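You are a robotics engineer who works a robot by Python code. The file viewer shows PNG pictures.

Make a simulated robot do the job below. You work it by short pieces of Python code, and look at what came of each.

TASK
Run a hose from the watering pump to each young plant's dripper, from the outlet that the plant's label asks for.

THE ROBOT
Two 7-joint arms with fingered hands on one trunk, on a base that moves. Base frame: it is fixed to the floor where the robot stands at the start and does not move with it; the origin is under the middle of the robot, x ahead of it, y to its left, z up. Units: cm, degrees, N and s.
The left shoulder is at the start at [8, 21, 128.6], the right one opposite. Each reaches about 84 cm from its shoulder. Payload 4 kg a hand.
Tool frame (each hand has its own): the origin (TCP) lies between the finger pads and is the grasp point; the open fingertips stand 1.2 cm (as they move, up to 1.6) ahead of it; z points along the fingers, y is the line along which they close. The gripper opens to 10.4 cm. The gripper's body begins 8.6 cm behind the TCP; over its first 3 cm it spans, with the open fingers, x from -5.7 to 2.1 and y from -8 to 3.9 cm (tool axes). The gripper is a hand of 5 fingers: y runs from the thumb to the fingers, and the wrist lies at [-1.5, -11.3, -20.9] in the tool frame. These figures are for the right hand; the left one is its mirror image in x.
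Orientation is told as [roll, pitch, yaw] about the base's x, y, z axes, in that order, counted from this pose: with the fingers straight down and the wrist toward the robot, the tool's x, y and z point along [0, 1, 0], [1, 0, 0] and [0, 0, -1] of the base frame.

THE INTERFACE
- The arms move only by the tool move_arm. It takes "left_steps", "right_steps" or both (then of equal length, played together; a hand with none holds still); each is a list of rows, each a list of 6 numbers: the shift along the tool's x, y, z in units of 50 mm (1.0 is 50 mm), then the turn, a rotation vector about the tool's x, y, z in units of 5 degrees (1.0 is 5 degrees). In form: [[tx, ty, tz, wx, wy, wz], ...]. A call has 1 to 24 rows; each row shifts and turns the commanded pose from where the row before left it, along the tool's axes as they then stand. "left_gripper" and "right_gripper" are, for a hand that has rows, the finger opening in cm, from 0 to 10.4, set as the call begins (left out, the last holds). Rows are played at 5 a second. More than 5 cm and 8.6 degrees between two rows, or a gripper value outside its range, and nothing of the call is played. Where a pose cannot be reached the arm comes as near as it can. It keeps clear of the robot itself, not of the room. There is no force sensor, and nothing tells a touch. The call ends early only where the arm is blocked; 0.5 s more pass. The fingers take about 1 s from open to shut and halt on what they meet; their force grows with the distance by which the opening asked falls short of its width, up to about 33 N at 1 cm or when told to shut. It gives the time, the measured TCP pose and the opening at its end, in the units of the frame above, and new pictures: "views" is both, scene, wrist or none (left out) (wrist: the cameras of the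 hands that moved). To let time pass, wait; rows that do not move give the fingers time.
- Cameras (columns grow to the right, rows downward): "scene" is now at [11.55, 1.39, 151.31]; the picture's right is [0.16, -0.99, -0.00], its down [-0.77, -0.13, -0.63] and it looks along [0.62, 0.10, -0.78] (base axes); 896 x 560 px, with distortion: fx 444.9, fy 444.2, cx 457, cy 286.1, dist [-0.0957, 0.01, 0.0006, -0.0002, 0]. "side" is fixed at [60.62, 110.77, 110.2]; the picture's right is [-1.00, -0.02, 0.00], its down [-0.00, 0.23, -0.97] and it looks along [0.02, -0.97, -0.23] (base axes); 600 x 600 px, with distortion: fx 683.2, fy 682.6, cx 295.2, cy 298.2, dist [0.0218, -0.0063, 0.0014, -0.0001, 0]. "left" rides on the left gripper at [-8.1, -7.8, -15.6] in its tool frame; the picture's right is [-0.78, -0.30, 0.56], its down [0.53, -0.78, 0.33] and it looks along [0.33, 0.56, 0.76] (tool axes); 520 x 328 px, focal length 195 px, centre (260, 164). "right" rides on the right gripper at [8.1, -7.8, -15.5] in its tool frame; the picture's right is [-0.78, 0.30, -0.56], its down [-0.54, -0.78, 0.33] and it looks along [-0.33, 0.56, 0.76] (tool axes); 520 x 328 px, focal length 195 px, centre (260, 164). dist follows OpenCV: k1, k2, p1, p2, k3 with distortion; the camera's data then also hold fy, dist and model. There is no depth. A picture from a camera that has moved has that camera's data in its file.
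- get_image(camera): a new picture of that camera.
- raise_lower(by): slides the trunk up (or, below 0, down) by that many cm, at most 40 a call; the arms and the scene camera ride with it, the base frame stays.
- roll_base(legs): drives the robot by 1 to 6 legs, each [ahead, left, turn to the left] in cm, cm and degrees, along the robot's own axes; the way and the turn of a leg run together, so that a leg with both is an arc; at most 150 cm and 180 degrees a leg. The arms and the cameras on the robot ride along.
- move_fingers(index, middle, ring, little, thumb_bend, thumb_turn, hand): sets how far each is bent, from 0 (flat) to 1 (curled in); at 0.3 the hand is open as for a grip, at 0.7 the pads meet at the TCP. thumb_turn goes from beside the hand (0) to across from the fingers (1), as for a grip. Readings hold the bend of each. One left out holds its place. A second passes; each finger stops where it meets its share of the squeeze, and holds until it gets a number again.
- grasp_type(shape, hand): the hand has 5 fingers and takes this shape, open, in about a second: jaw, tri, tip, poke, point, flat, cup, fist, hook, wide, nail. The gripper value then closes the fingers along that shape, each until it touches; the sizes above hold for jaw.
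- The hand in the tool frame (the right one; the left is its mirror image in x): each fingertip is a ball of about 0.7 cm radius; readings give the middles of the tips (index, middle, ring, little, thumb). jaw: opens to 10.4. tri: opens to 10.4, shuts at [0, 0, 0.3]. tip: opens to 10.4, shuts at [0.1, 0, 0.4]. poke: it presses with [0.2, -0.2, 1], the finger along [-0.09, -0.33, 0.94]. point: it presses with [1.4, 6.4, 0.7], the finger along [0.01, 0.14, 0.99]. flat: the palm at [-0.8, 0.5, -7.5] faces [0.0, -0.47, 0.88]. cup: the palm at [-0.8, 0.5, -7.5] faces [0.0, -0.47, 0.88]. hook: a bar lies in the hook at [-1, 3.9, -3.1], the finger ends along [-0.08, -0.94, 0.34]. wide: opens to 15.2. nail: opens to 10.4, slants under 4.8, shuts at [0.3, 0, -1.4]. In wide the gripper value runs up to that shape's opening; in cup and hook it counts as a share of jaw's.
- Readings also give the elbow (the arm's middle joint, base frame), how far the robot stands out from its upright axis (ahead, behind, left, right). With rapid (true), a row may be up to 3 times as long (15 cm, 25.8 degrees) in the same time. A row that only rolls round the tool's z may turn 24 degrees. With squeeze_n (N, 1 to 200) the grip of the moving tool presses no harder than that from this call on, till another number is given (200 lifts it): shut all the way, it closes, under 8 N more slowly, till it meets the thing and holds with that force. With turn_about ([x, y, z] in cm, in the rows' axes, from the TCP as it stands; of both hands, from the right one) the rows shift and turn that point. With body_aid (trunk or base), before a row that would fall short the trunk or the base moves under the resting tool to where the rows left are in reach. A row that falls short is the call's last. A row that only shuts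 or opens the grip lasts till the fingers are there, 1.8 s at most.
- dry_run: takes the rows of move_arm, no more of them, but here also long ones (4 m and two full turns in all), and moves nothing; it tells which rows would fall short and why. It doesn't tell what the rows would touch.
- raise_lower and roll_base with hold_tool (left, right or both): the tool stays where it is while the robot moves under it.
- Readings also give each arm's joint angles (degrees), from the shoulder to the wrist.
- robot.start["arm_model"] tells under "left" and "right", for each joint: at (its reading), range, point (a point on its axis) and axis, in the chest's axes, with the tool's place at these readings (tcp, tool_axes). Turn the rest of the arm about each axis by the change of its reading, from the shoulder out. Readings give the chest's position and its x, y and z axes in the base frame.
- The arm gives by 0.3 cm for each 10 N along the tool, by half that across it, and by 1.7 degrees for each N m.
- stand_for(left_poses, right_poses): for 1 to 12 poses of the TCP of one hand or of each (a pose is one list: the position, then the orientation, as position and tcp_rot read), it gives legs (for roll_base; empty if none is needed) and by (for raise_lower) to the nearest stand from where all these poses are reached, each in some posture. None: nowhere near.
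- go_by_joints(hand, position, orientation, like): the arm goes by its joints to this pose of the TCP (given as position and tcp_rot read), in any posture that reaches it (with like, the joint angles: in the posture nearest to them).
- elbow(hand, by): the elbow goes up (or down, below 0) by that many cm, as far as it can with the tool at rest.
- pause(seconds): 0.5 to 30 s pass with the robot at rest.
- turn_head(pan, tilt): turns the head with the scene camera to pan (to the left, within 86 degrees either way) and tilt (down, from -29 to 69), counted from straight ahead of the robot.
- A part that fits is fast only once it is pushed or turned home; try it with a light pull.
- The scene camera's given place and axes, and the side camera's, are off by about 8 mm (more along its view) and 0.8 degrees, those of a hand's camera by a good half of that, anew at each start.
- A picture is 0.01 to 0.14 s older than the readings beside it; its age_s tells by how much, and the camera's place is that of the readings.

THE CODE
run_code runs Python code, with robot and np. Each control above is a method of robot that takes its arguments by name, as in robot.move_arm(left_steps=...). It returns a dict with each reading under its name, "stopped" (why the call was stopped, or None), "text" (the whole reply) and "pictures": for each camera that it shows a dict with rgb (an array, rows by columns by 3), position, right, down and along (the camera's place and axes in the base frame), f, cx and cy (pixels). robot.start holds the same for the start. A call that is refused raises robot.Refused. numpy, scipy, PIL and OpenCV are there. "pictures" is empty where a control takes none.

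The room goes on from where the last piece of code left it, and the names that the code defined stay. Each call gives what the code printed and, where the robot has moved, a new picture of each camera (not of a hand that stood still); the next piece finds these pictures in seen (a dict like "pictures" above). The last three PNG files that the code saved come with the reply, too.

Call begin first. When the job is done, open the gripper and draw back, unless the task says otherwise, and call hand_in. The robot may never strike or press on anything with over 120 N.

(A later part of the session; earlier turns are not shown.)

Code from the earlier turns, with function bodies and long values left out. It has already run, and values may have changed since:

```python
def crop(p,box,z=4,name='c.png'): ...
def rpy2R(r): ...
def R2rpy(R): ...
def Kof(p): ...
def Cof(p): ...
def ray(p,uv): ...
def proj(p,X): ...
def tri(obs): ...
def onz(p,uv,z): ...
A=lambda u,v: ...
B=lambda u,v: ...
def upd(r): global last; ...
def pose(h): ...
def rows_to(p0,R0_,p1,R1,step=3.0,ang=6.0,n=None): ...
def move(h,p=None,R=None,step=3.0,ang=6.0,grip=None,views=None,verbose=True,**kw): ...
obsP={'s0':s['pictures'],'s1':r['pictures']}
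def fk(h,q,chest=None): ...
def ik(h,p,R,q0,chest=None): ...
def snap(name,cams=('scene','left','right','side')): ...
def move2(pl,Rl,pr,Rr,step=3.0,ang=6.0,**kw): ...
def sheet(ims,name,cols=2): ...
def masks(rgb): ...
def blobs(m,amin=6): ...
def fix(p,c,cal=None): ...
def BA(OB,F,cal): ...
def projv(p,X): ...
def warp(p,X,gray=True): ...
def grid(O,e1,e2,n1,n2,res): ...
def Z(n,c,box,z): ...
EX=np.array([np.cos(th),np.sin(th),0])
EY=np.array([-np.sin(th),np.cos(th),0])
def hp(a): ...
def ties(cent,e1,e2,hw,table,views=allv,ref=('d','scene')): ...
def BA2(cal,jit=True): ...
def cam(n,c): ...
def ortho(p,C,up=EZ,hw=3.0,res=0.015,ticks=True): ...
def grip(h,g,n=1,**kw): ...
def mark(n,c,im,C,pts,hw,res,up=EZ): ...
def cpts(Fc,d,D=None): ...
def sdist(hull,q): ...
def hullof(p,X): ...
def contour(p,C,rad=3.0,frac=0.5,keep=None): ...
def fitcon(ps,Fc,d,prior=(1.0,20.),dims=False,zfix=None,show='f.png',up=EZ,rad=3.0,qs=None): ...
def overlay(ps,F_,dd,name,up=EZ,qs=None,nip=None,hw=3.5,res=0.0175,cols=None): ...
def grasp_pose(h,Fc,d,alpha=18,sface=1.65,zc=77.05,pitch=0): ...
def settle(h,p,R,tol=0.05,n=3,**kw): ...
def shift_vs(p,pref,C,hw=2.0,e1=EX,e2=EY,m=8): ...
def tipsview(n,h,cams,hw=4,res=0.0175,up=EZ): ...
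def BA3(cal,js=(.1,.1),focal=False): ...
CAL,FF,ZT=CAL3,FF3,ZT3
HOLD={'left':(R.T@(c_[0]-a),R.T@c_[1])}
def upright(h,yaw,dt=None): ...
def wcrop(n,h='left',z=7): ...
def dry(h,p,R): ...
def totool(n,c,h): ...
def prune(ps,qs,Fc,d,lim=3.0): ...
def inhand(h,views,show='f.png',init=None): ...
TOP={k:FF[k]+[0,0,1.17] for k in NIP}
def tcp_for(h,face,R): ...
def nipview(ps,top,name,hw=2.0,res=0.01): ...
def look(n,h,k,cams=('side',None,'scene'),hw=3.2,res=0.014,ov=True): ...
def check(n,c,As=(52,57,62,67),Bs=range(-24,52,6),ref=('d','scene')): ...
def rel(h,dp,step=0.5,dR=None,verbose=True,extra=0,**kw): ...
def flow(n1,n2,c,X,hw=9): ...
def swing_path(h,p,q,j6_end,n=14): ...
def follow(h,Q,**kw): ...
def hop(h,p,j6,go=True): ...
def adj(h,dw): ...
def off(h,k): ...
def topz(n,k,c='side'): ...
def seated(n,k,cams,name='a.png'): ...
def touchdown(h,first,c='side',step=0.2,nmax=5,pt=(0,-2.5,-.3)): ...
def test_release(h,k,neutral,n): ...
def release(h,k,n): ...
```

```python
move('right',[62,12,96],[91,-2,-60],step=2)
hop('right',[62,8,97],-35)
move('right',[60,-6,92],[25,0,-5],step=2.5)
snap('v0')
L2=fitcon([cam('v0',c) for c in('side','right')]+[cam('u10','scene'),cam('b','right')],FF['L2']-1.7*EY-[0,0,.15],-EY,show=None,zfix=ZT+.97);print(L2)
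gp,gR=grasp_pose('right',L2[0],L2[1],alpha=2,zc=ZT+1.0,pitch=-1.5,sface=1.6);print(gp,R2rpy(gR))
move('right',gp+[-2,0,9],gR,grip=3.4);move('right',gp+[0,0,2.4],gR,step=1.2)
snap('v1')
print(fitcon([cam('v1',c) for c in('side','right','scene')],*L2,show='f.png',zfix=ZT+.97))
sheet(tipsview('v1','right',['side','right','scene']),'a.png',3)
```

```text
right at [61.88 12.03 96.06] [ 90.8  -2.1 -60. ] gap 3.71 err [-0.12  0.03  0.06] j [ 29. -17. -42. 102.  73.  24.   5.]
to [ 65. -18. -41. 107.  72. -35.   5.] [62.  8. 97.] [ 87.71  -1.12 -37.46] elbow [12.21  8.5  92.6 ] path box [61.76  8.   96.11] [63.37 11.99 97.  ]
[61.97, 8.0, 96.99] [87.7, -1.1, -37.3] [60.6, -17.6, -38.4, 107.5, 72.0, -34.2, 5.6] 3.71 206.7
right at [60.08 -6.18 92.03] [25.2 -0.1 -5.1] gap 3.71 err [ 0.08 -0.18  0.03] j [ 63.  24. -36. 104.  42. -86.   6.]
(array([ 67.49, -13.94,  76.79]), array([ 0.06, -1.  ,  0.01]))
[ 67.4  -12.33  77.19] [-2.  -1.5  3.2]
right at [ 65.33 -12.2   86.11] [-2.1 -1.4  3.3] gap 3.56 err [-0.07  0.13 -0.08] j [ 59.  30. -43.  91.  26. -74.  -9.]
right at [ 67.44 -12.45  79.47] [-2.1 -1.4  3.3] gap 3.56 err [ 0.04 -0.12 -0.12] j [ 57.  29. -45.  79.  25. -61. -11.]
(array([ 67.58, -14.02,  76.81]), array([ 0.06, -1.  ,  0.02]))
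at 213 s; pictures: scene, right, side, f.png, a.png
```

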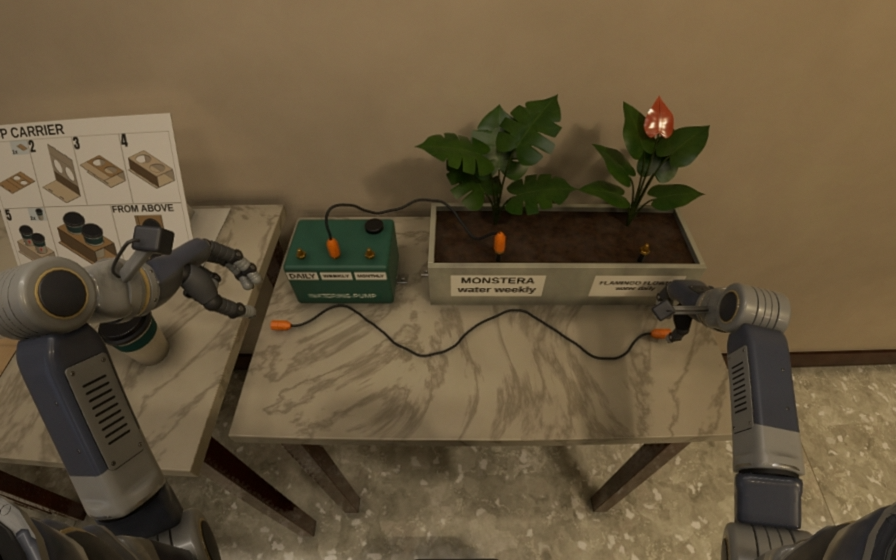

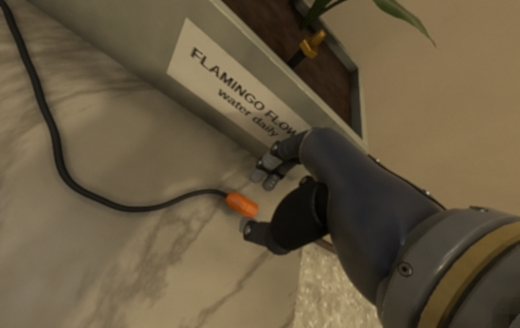

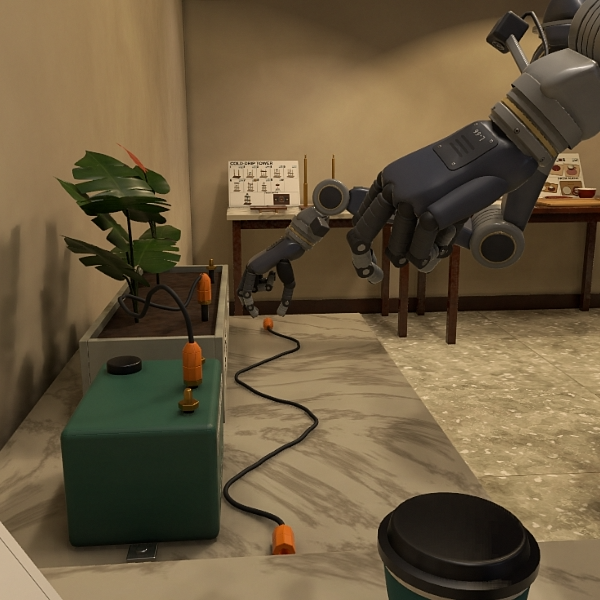

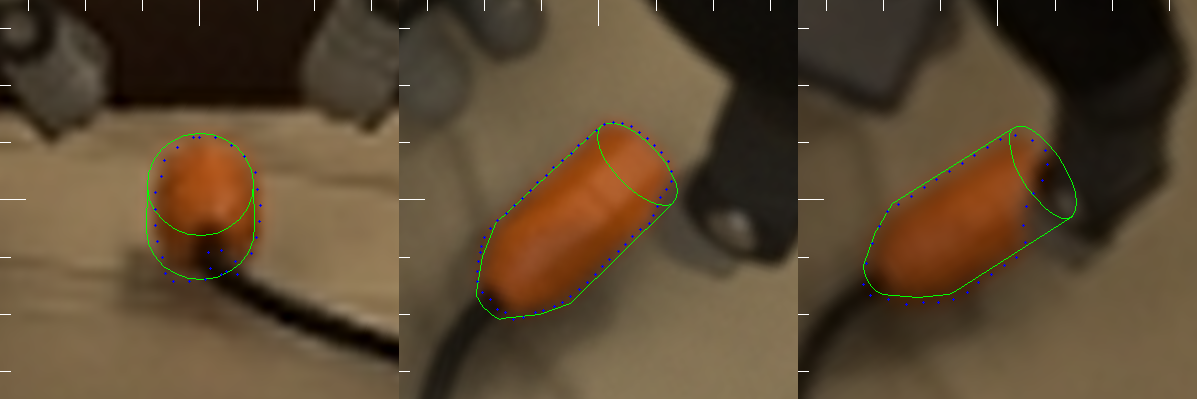

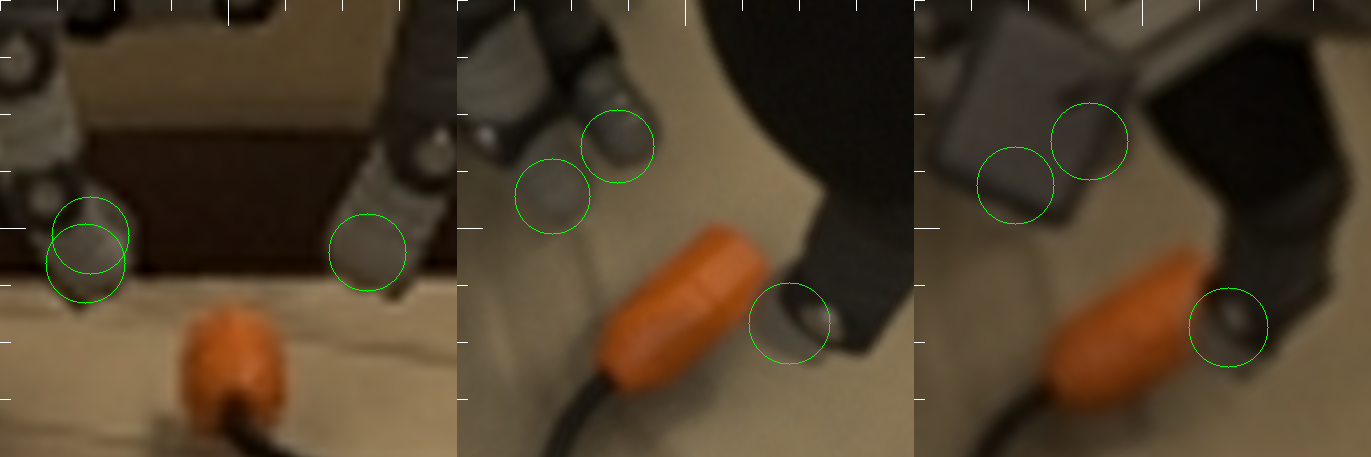

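```python
touchdown('right',[0,0.05,-1.9])
rel('right',[0,0,0.1])
grip('right',0,6,squeeze_n=9);snap('v3',('right',))
rel('right',[0,0,2],0.6)
snap('v4');sheet(tipsview('v4','right',['side','right','scene']),'a.png',3)
H=inhand('right',[('v4','side'),('v4','right')],init=(np.array([-1.6,-.2,.45]),np.array([-1,0,0.])))
sheet([wcrop(n,'right') for n in('u4','v3','v4')],'b.png',3)
```

```text
right moved [-0.07  0.16 -1.65] at [ 67.37 -12.29  77.82] [-2.1 -1.4  3.3] gap 3.56 [[0.94, 2.47, 0.43], [-0.68, 2.42, 0.38], [0.03, -2.44, 0.36]] t 214.1
right moved [ 0.1  -0.09 -0.27] at [ 67.47 -12.38  77.55] [-2.1 -1.4  3.3] gap 3.56 [[0.94, 2.47, 0.43], [-0.68, 2.42, 0.38], [0.03, -2.44, 0.36]] t 214.6
   flow (array([0.04, 0.04]), 0.97)
right moved [ 0.    0.   -0.01] at [ 67.47 -12.38  77.54] [-2.1 -1.4  3.3] gap 3.56 [[0.94, 2.47, 0.43], [-0.68, 2.42, 0.38], [0.03, -2.44, 0.36]] t 214.8
gap 1.28 tips [[0.95, 1.16, 0.38], [-0.97, 1.28, 0.24], [0.05, -1.71, 0.23]] [0.67, 0.67, 1.0, 1.0, 0.63, 1.0]
right moved [0.08 0.09 2.23] at [ 67.48 -12.26  79.78] [-2.1 -1.4  3.3] gap 1.27 [[0.95, 1.16, 0.38], [-0.85, 1.22, 0.38], [0.05, -1.71, 0.23]] t 218.3
in hand [-1.39 -0.2   0.1 ] [-0.94  0.09 -0.33] tilt [  5.37 -19.35]
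at 218 s; pictures: scene, right, side, a.png, f.png, b.png
```

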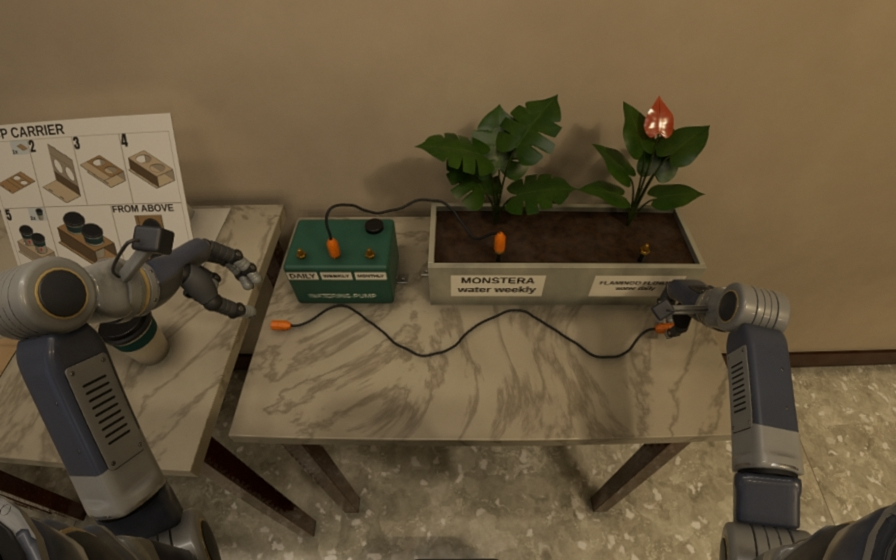

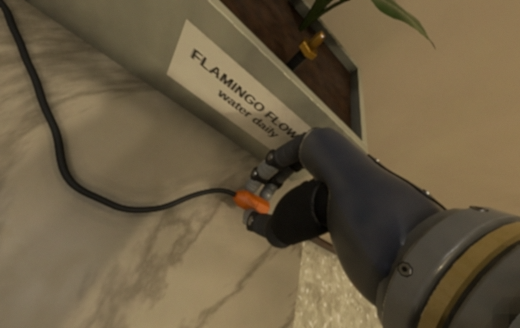

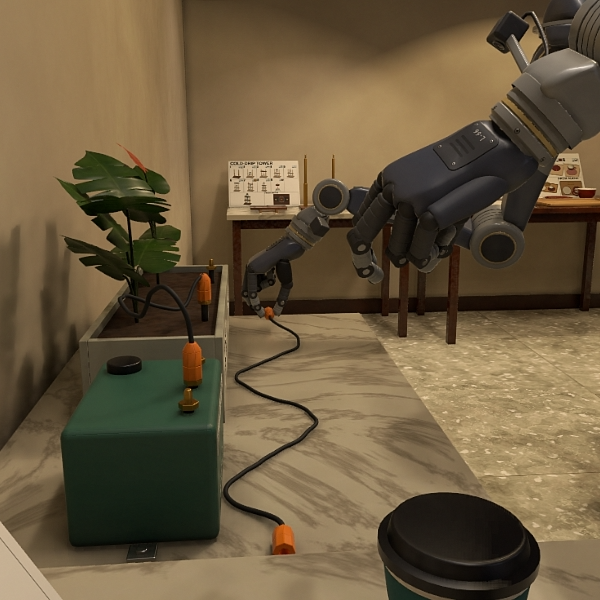

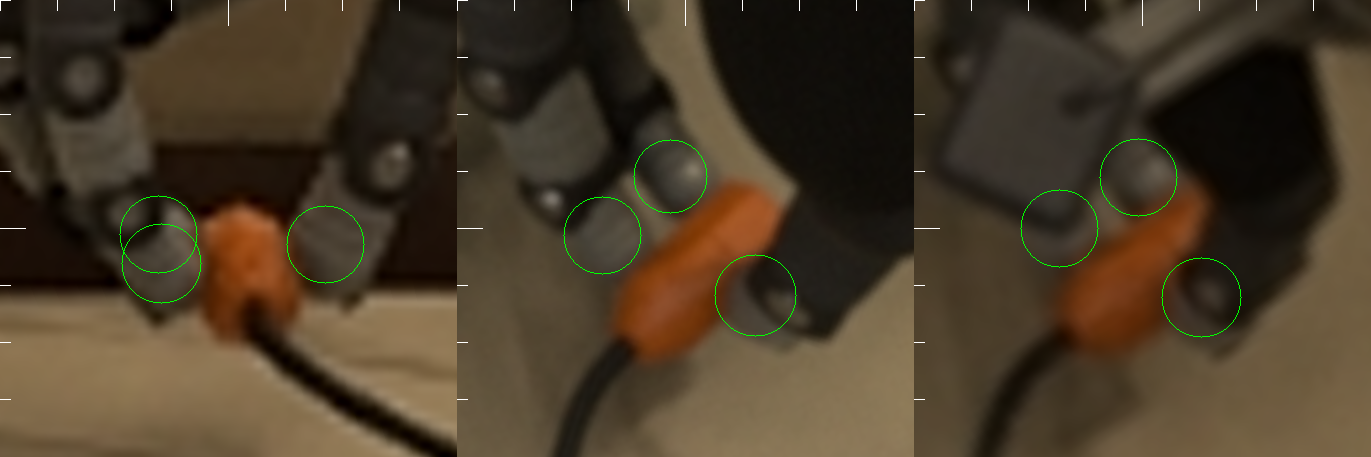

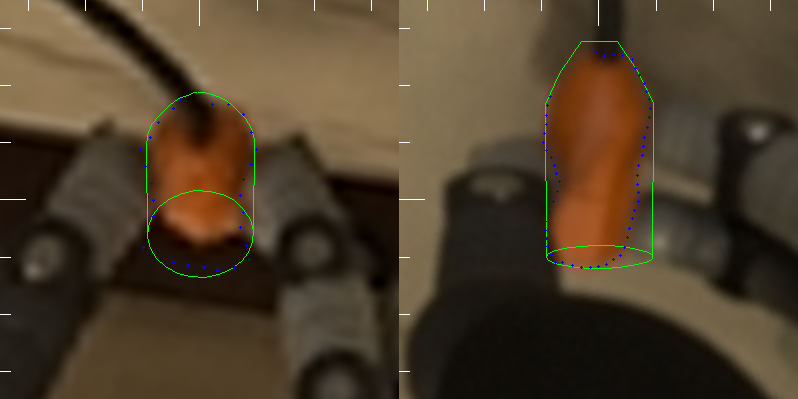

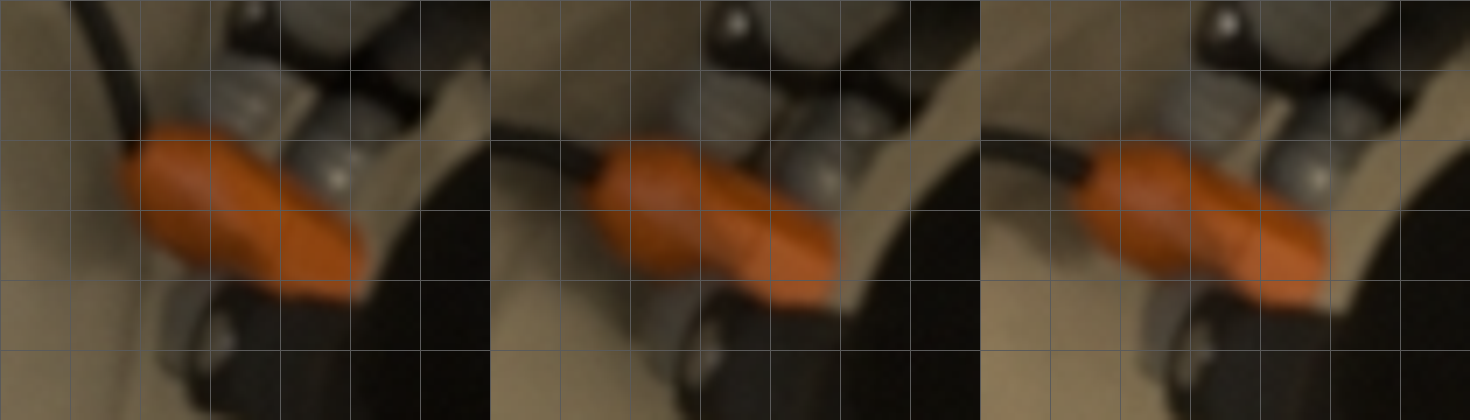

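```python
rel('right',[0,0,-2.05],0.5)
grip('right',3.4,4)
snap('v5');c_=fitcon([cam('v5',c) for c in('side','right','scene')],*L2,show='f.png',zfix=ZT+.97);print(c_)
gp,gR=grasp_pose('right',c_[0],c_[1],alpha=2,zc=ZT+1.0,pitch=-1.5,sface=1.65);print(gp,R2rpy(gR),pose('right')[0])
```

```text
right moved [-0.26 -0.04 -2.09] at [ 67.22 -12.3   77.69] [-2.  -1.5  3.2] gap 1.28 [[0.95, 1.16, 0.38], [-0.93, 1.17, 0.31], [0.05, -1.71, 0.23]] t 219.6
gap 3.41 tips [[0.89, 2.41, 0.42], [-0.86, 2.36, 0.22], [-0.04, -2.55, 0.26]] [0.57, 0.57, 0.95, 0.97, 0.57, 1.0]
(array([ 67.39, -13.95,  76.83]), array([ 0.1 , -1.  ,  0.02]))
[ 67.22 -12.29  77.19] [-2.  -1.5  5.5] [ 67.42 -12.35  77.53]
at 222 s; pictures: scene, right, side, f.png
```

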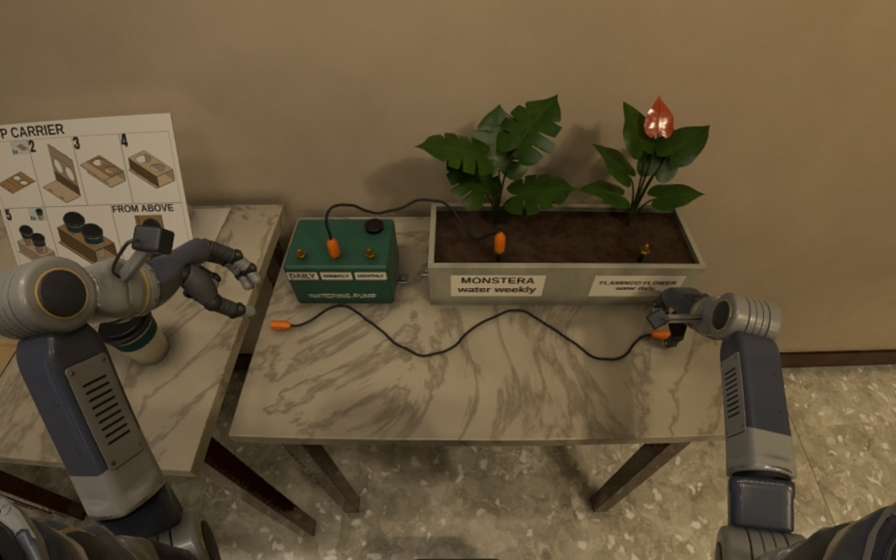

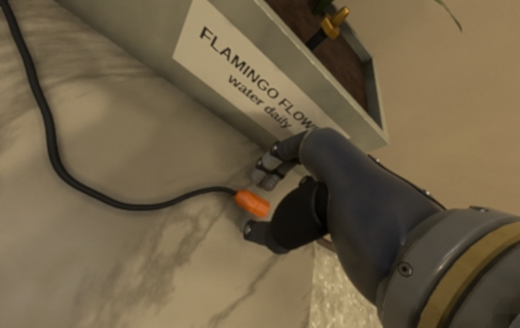

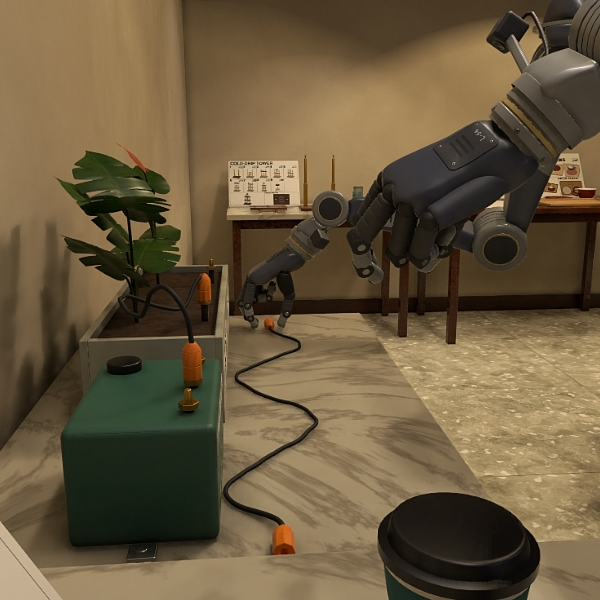

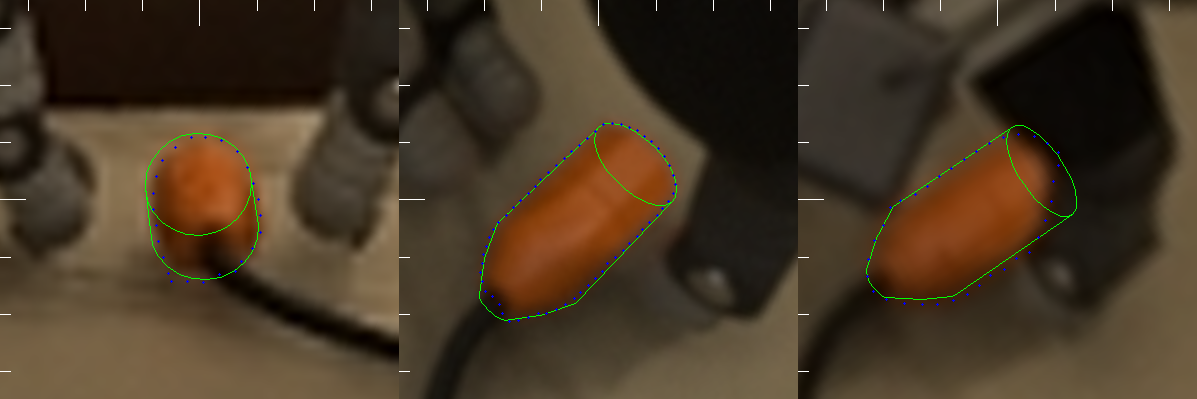

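```python
def ocent(n,h):
    o=masks(obsP[n][h]['rgb'])[0];o[:160]=0;o[240:]=0;o[:,:220]=0;o[:,300:]=0;yy,xx=np.nonzero(o);return np.array([xx.mean(),yy.mean()])
def down2(h,steps):
    snap('td',(h,));c0=ocent('td',h)
    for dp in steps:
        rel(h,dp,extra=1);snap('td',(h,));c1=ocent('td',h);print('   conn px',c1,c1-c0);m=np.linalg.norm(c1-c0);c0=c1
        if m<abs(dp[2])*2: break
print(ocent('u2','right'),ocent('v5','right'))
down2('right',[[-.05,0.05,-.25],[0,0,-.2],[0,0,-.2],[0,0,-.2]])
```

```text
[255.15 200.13] [252.44 202.83]
right moved [-0.2   0.08 -0.29] at [ 67.22 -12.27  77.24] [-2.  -1.3  3.3] gap 3.41 [[0.89, 2.41, 0.42], [-0.86, 2.36, 0.22], [-0.04, -2.55, 0.26]] t 222.0
   conn px [254.14 202.52] [ 2.31 -0.1 ]
right moved [ 0.04  0.01 -0.01] at [ 67.26 -12.26  77.23] [-2.  -1.3  3.3] gap 3.45 [[0.89, 2.41, 0.42], [-0.86, 2.36, 0.22], [-0.04, -2.55, 0.26]] t 222.6
   conn px [254.11 202.9 ] [-0.04  0.37]
at 223 s; pictures: scene, side
```

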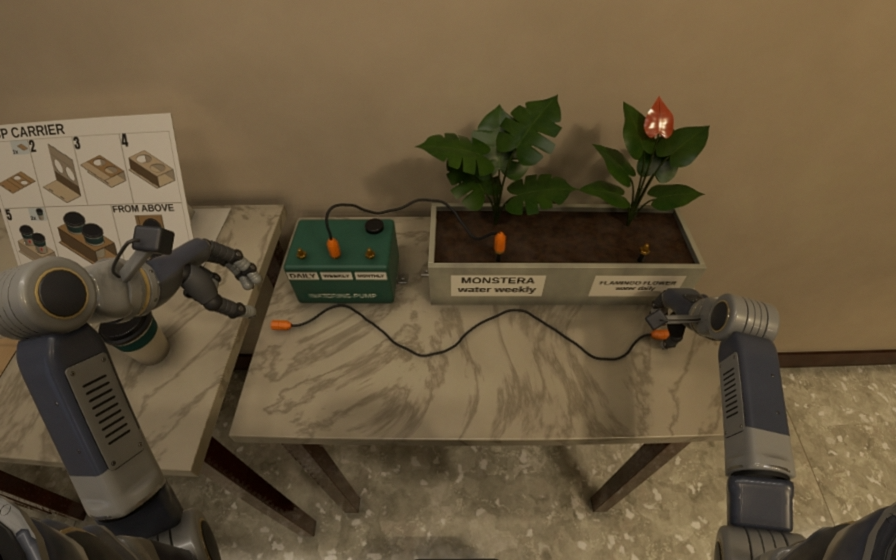

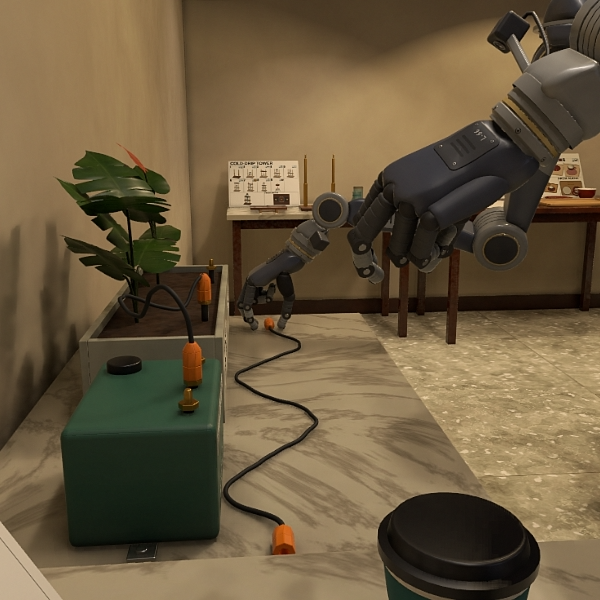

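```python
grip('right',0,6,squeeze_n=9);snap('v6',('right',))
rel('right',[0,0,2.2],0.6)
snap('v7');sheet(tipsview('v7','right',['side','right','scene']),'a.png',3)
H=inhand('right',[('v7','side'),('v7','right')],init=(np.array([-1.6,-.2,.45]),np.array([-1,0,0.])))
sheet([wcrop(n,'right') for n in('u4','v6','v7')],'b.png',3)
```

```text
gap 1.35 tips [[0.92, 1.23, 0.42], [-0.86, 1.27, 0.37], [0.02, -1.74, 0.26]] [0.66, 0.66, 1.0, 1.0, 0.63, 1.0]
right moved [0.11 0.04 2.23] at [ 67.35 -12.23  79.45] [-2.1 -1.5  3.3] gap 1.35 [[0.92, 1.23, 0.42], [-0.86, 1.27, 0.37], [0.02, -1.74, 0.26]] t 226.1
in hand [-1.61 -0.07 -0.27] [-0.95  0.01 -0.31] tilt [  0.59 -18.28]
at 226 s; pictures: scene, right, side, a.png, f.png, b.png
```

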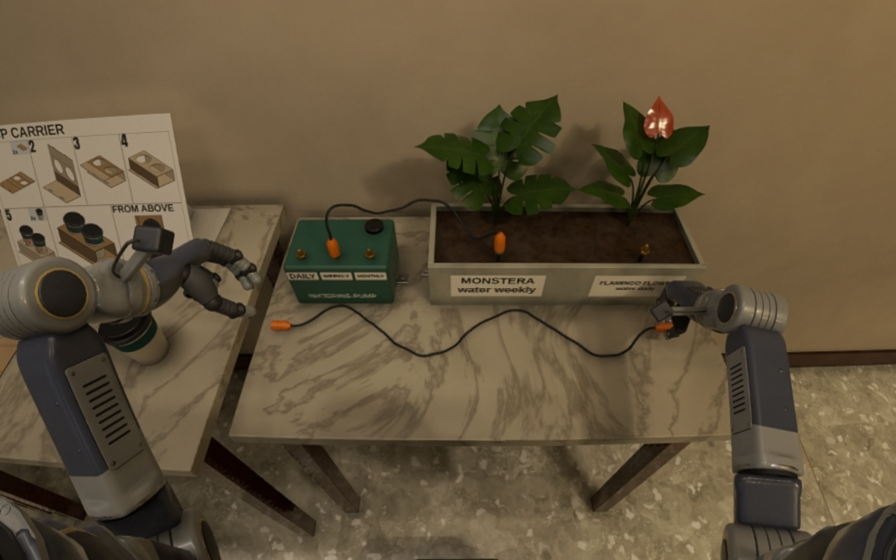

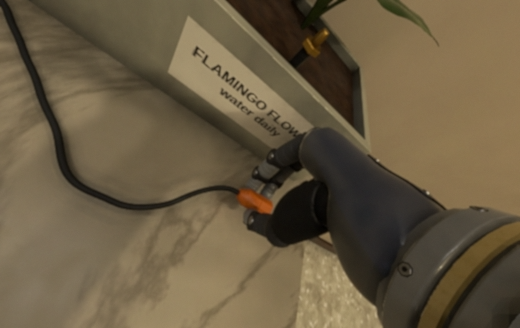

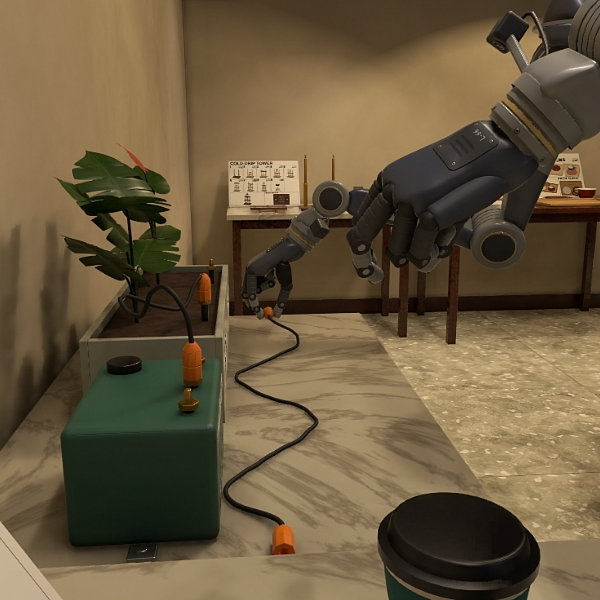

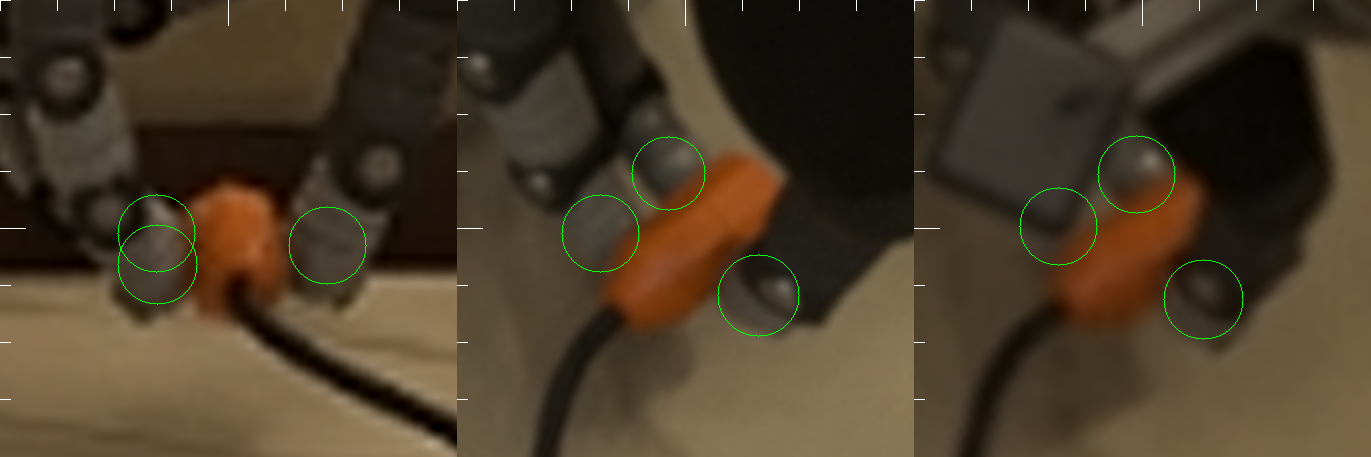

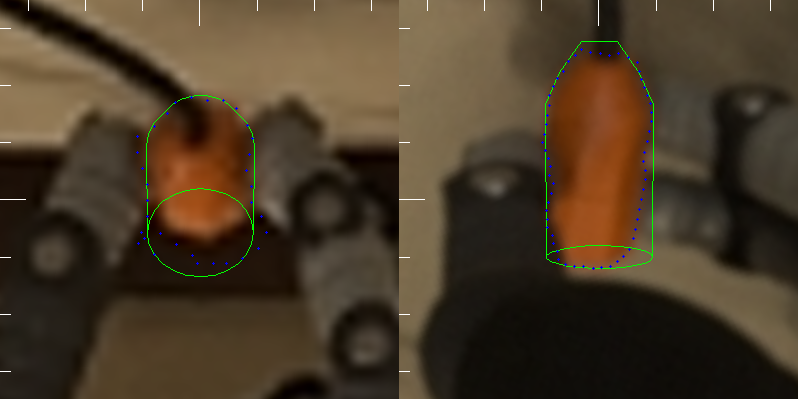

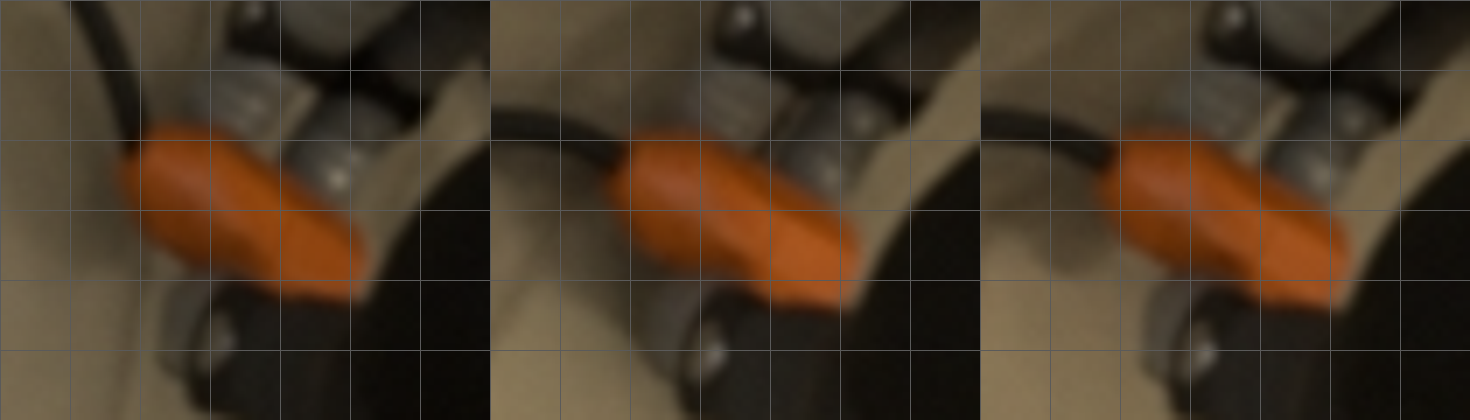

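```python
HOLD['right']=(np.array([-1.65,-.22,.45]),np.array([-.999,-.01,.01]))
move('right',[60,-21,82],step=1.0)
snap('v8',('scene','side','right'))
def L1now(n):
    p=cam(n,'scene');b=blobs(masks(p['rgb'])[0],40);b=b[(b[:,0]<420)&(b[:,1]>300)];return [onz(p,x[:2],ZT+.97) for x in b]
print(L1now('v7'),L1now('v8'))
```

```text
right at [ 59.84 -20.95  81.75] [-2.  -1.5  3.2] gap 1.35 err [-0.16  0.05 -0.25] j [ 74.  24. -40.  87.  33. -71. -30.]
[array([62.05, 58.47, 76.81])] [array([62.33, 56.07, 76.81])]
at 229 s; pictures: scene, right, side
```

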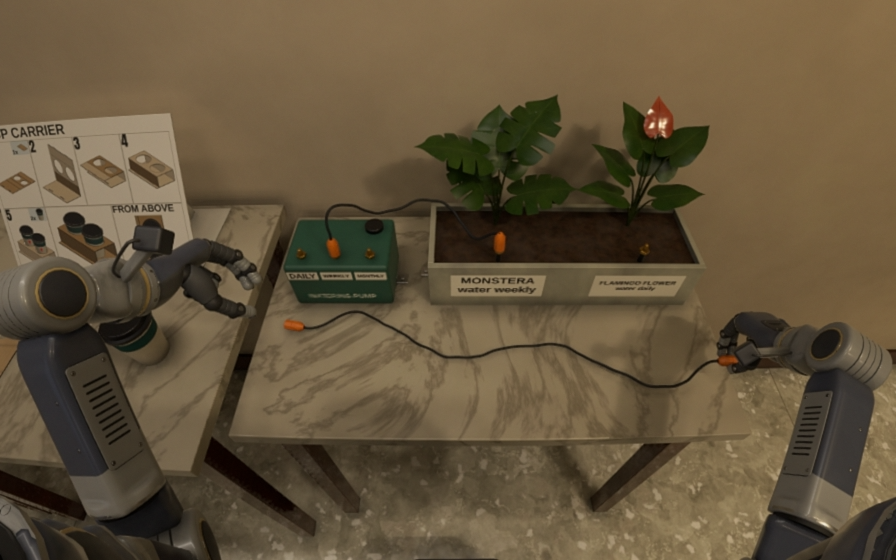

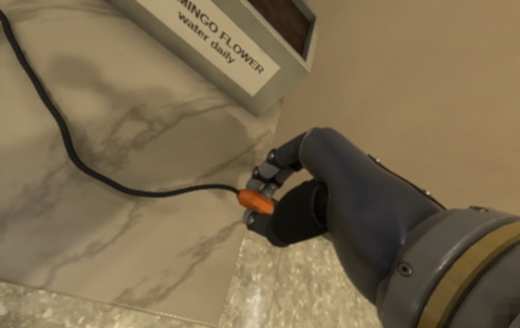

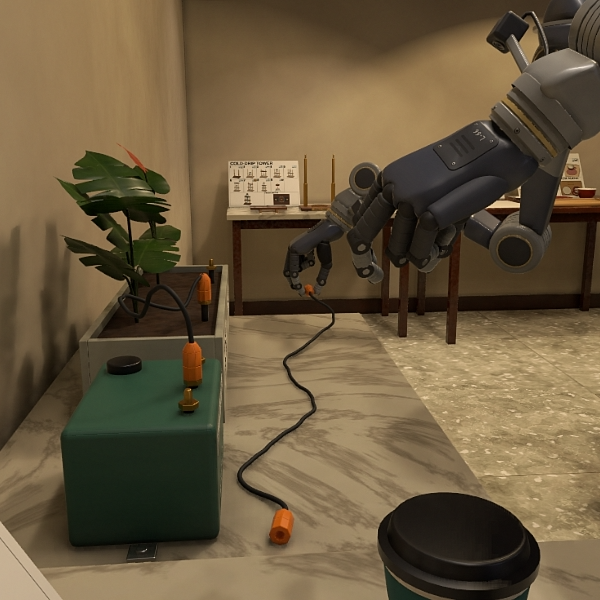

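```python
move('right',[58,-20,92],[15,0,3],step=1.2)
snap('v9',('scene',));print(L1now('v9'))
move('right',[66,-12,96],[89,0,-35],step=1.5,ang=6)
snap('v10',('scene','right'));print(L1now('v10'))
hop('right',[67,-9,96],35,go=False)
sheet([wcrop(n,'right') for n in('v7','v8','v10')],'b.png',3)
```

```text
right at [ 58.04 -20.03  92.12] [15.1  0.1  2.7] gap 1.2 err [ 0.04 -0.03  0.12] j [ 74.  37. -34.  89.  52. -91. -18.]
[array([62.27, 53.49, 76.81])]
right at [ 65.87 -11.85  96.04] [ 88.9  -0.1 -35. ] gap 1.23 err [-0.13  0.15  0.04] j [ 61.  12. -16.  82.  90. -57.   4.]
[array([62.26, 53.45, 76.81])]
to [ 21.  -3. -16.  94.  85.  35.   4.] [67.   -9.   95.99] [ 93.46  -0.81 -86.55] elbow [15.6   0.34 90.59] path box [ 65.82 -11.78  95.89] [71.26 -9.   96.  ]
at 236 s; pictures: scene, right, side, b.png
```

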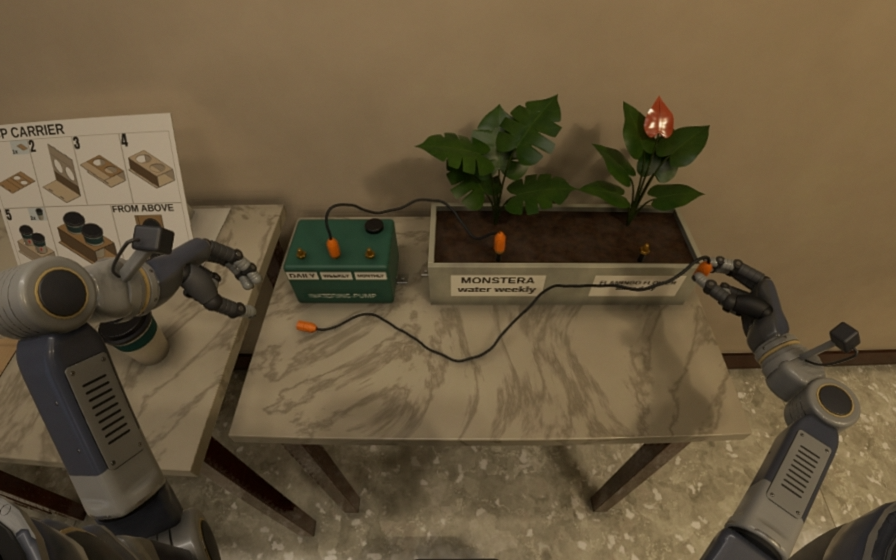

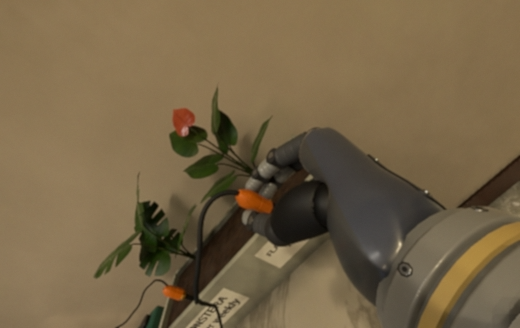

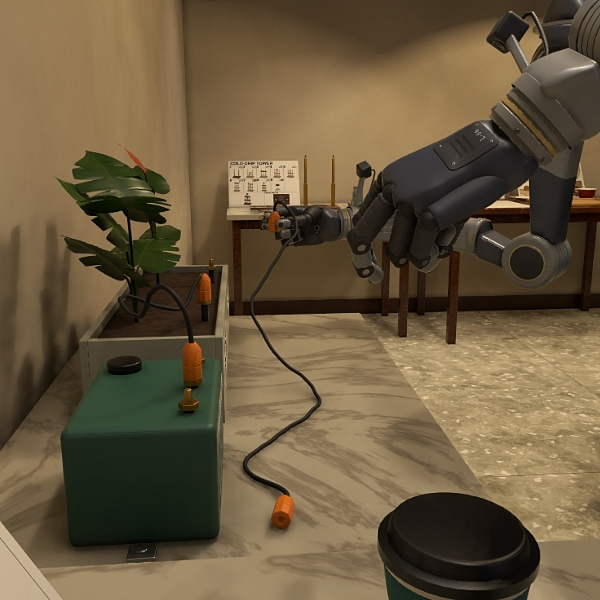

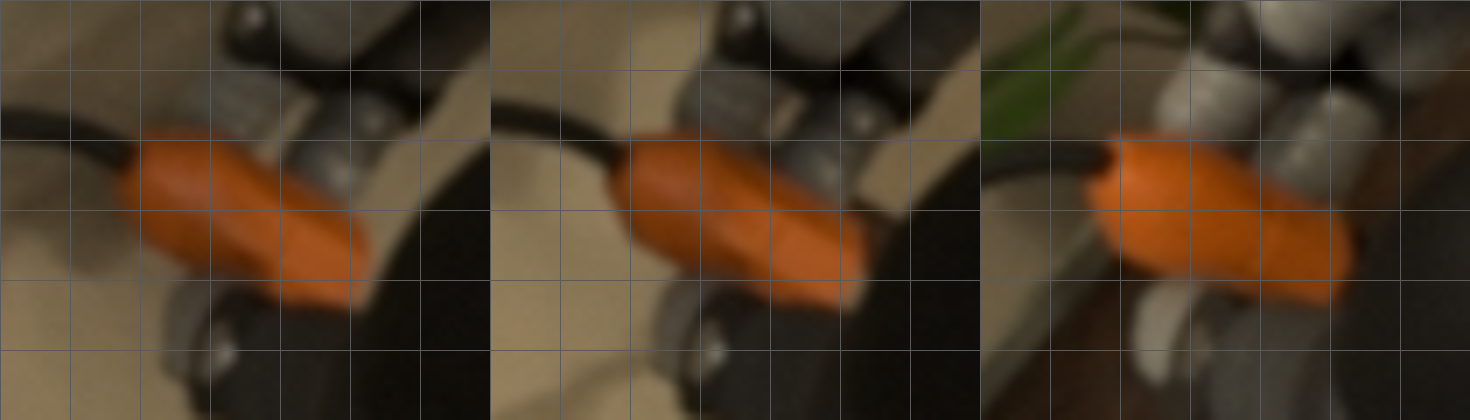

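```python
hop('right',[67,-8,96],35)
Ru=upright('right',-98);print(R2rpy(Ru))
tp=tcp_for('right',TOP['fla']-6*EX+[0,0,1.5],Ru);dry('right',tcp_for('right',TOP['fla']-[0,0,2.3],Ru),Ru)
move('right',tp,Ru,step=1.5)
look('v11','right','fla');sheet([wcrop(n,'right') for n in('v7','v10','v11')],'b.png',3)
nipview([cam('a','side'),cam('v11','side'),cam('v10','scene'),cam('v11','scene'),cam('v11','right'),cam('v1','right'),cam('v7','right')],TOP['fla'],'c.png')
```

```text
to [ 20.  -3. -16.  94.  85.  35.   4.] [67.   -8.   95.99] [ 93.44  -0.79 -85.4 ] elbow [15.43  0.31 90.61] path box [ 65.82 -11.78  95.88] [71.28 -8.   96.  ]
[66.98, -7.95, 95.97] [93.3, -0.9, -85.5] [19.7, -3.5, -16.3, 94.0, 84.2, 35.1, 4.9] 1.18 239.3
[ 89.43  -0.57 -98.05]
every row is in reach
right fingertips at the last pose, as now bent (base frame): [[76.7, -8.3, 90.3], [76.6, -8.3, 88.7], [69.9, -5.7, 87.0], [69.4, -5.6, 85.9], [77.0, -5.4, 89.6]]
right at [70.36 -7.65 93.36] [ 89.6  -0.3 -97.9] gap 1.18 err [-0.06 -0.03  0.1 ] j [ 13.   9. -22.  80.  93.  59.   1.]
v11 face-top [-6.02 -0.64  1.6 ] dir [ 0.  0. -1.] gap 1.18
at 240 s; pictures: scene, right, side, a.png, b.png, c.png
```

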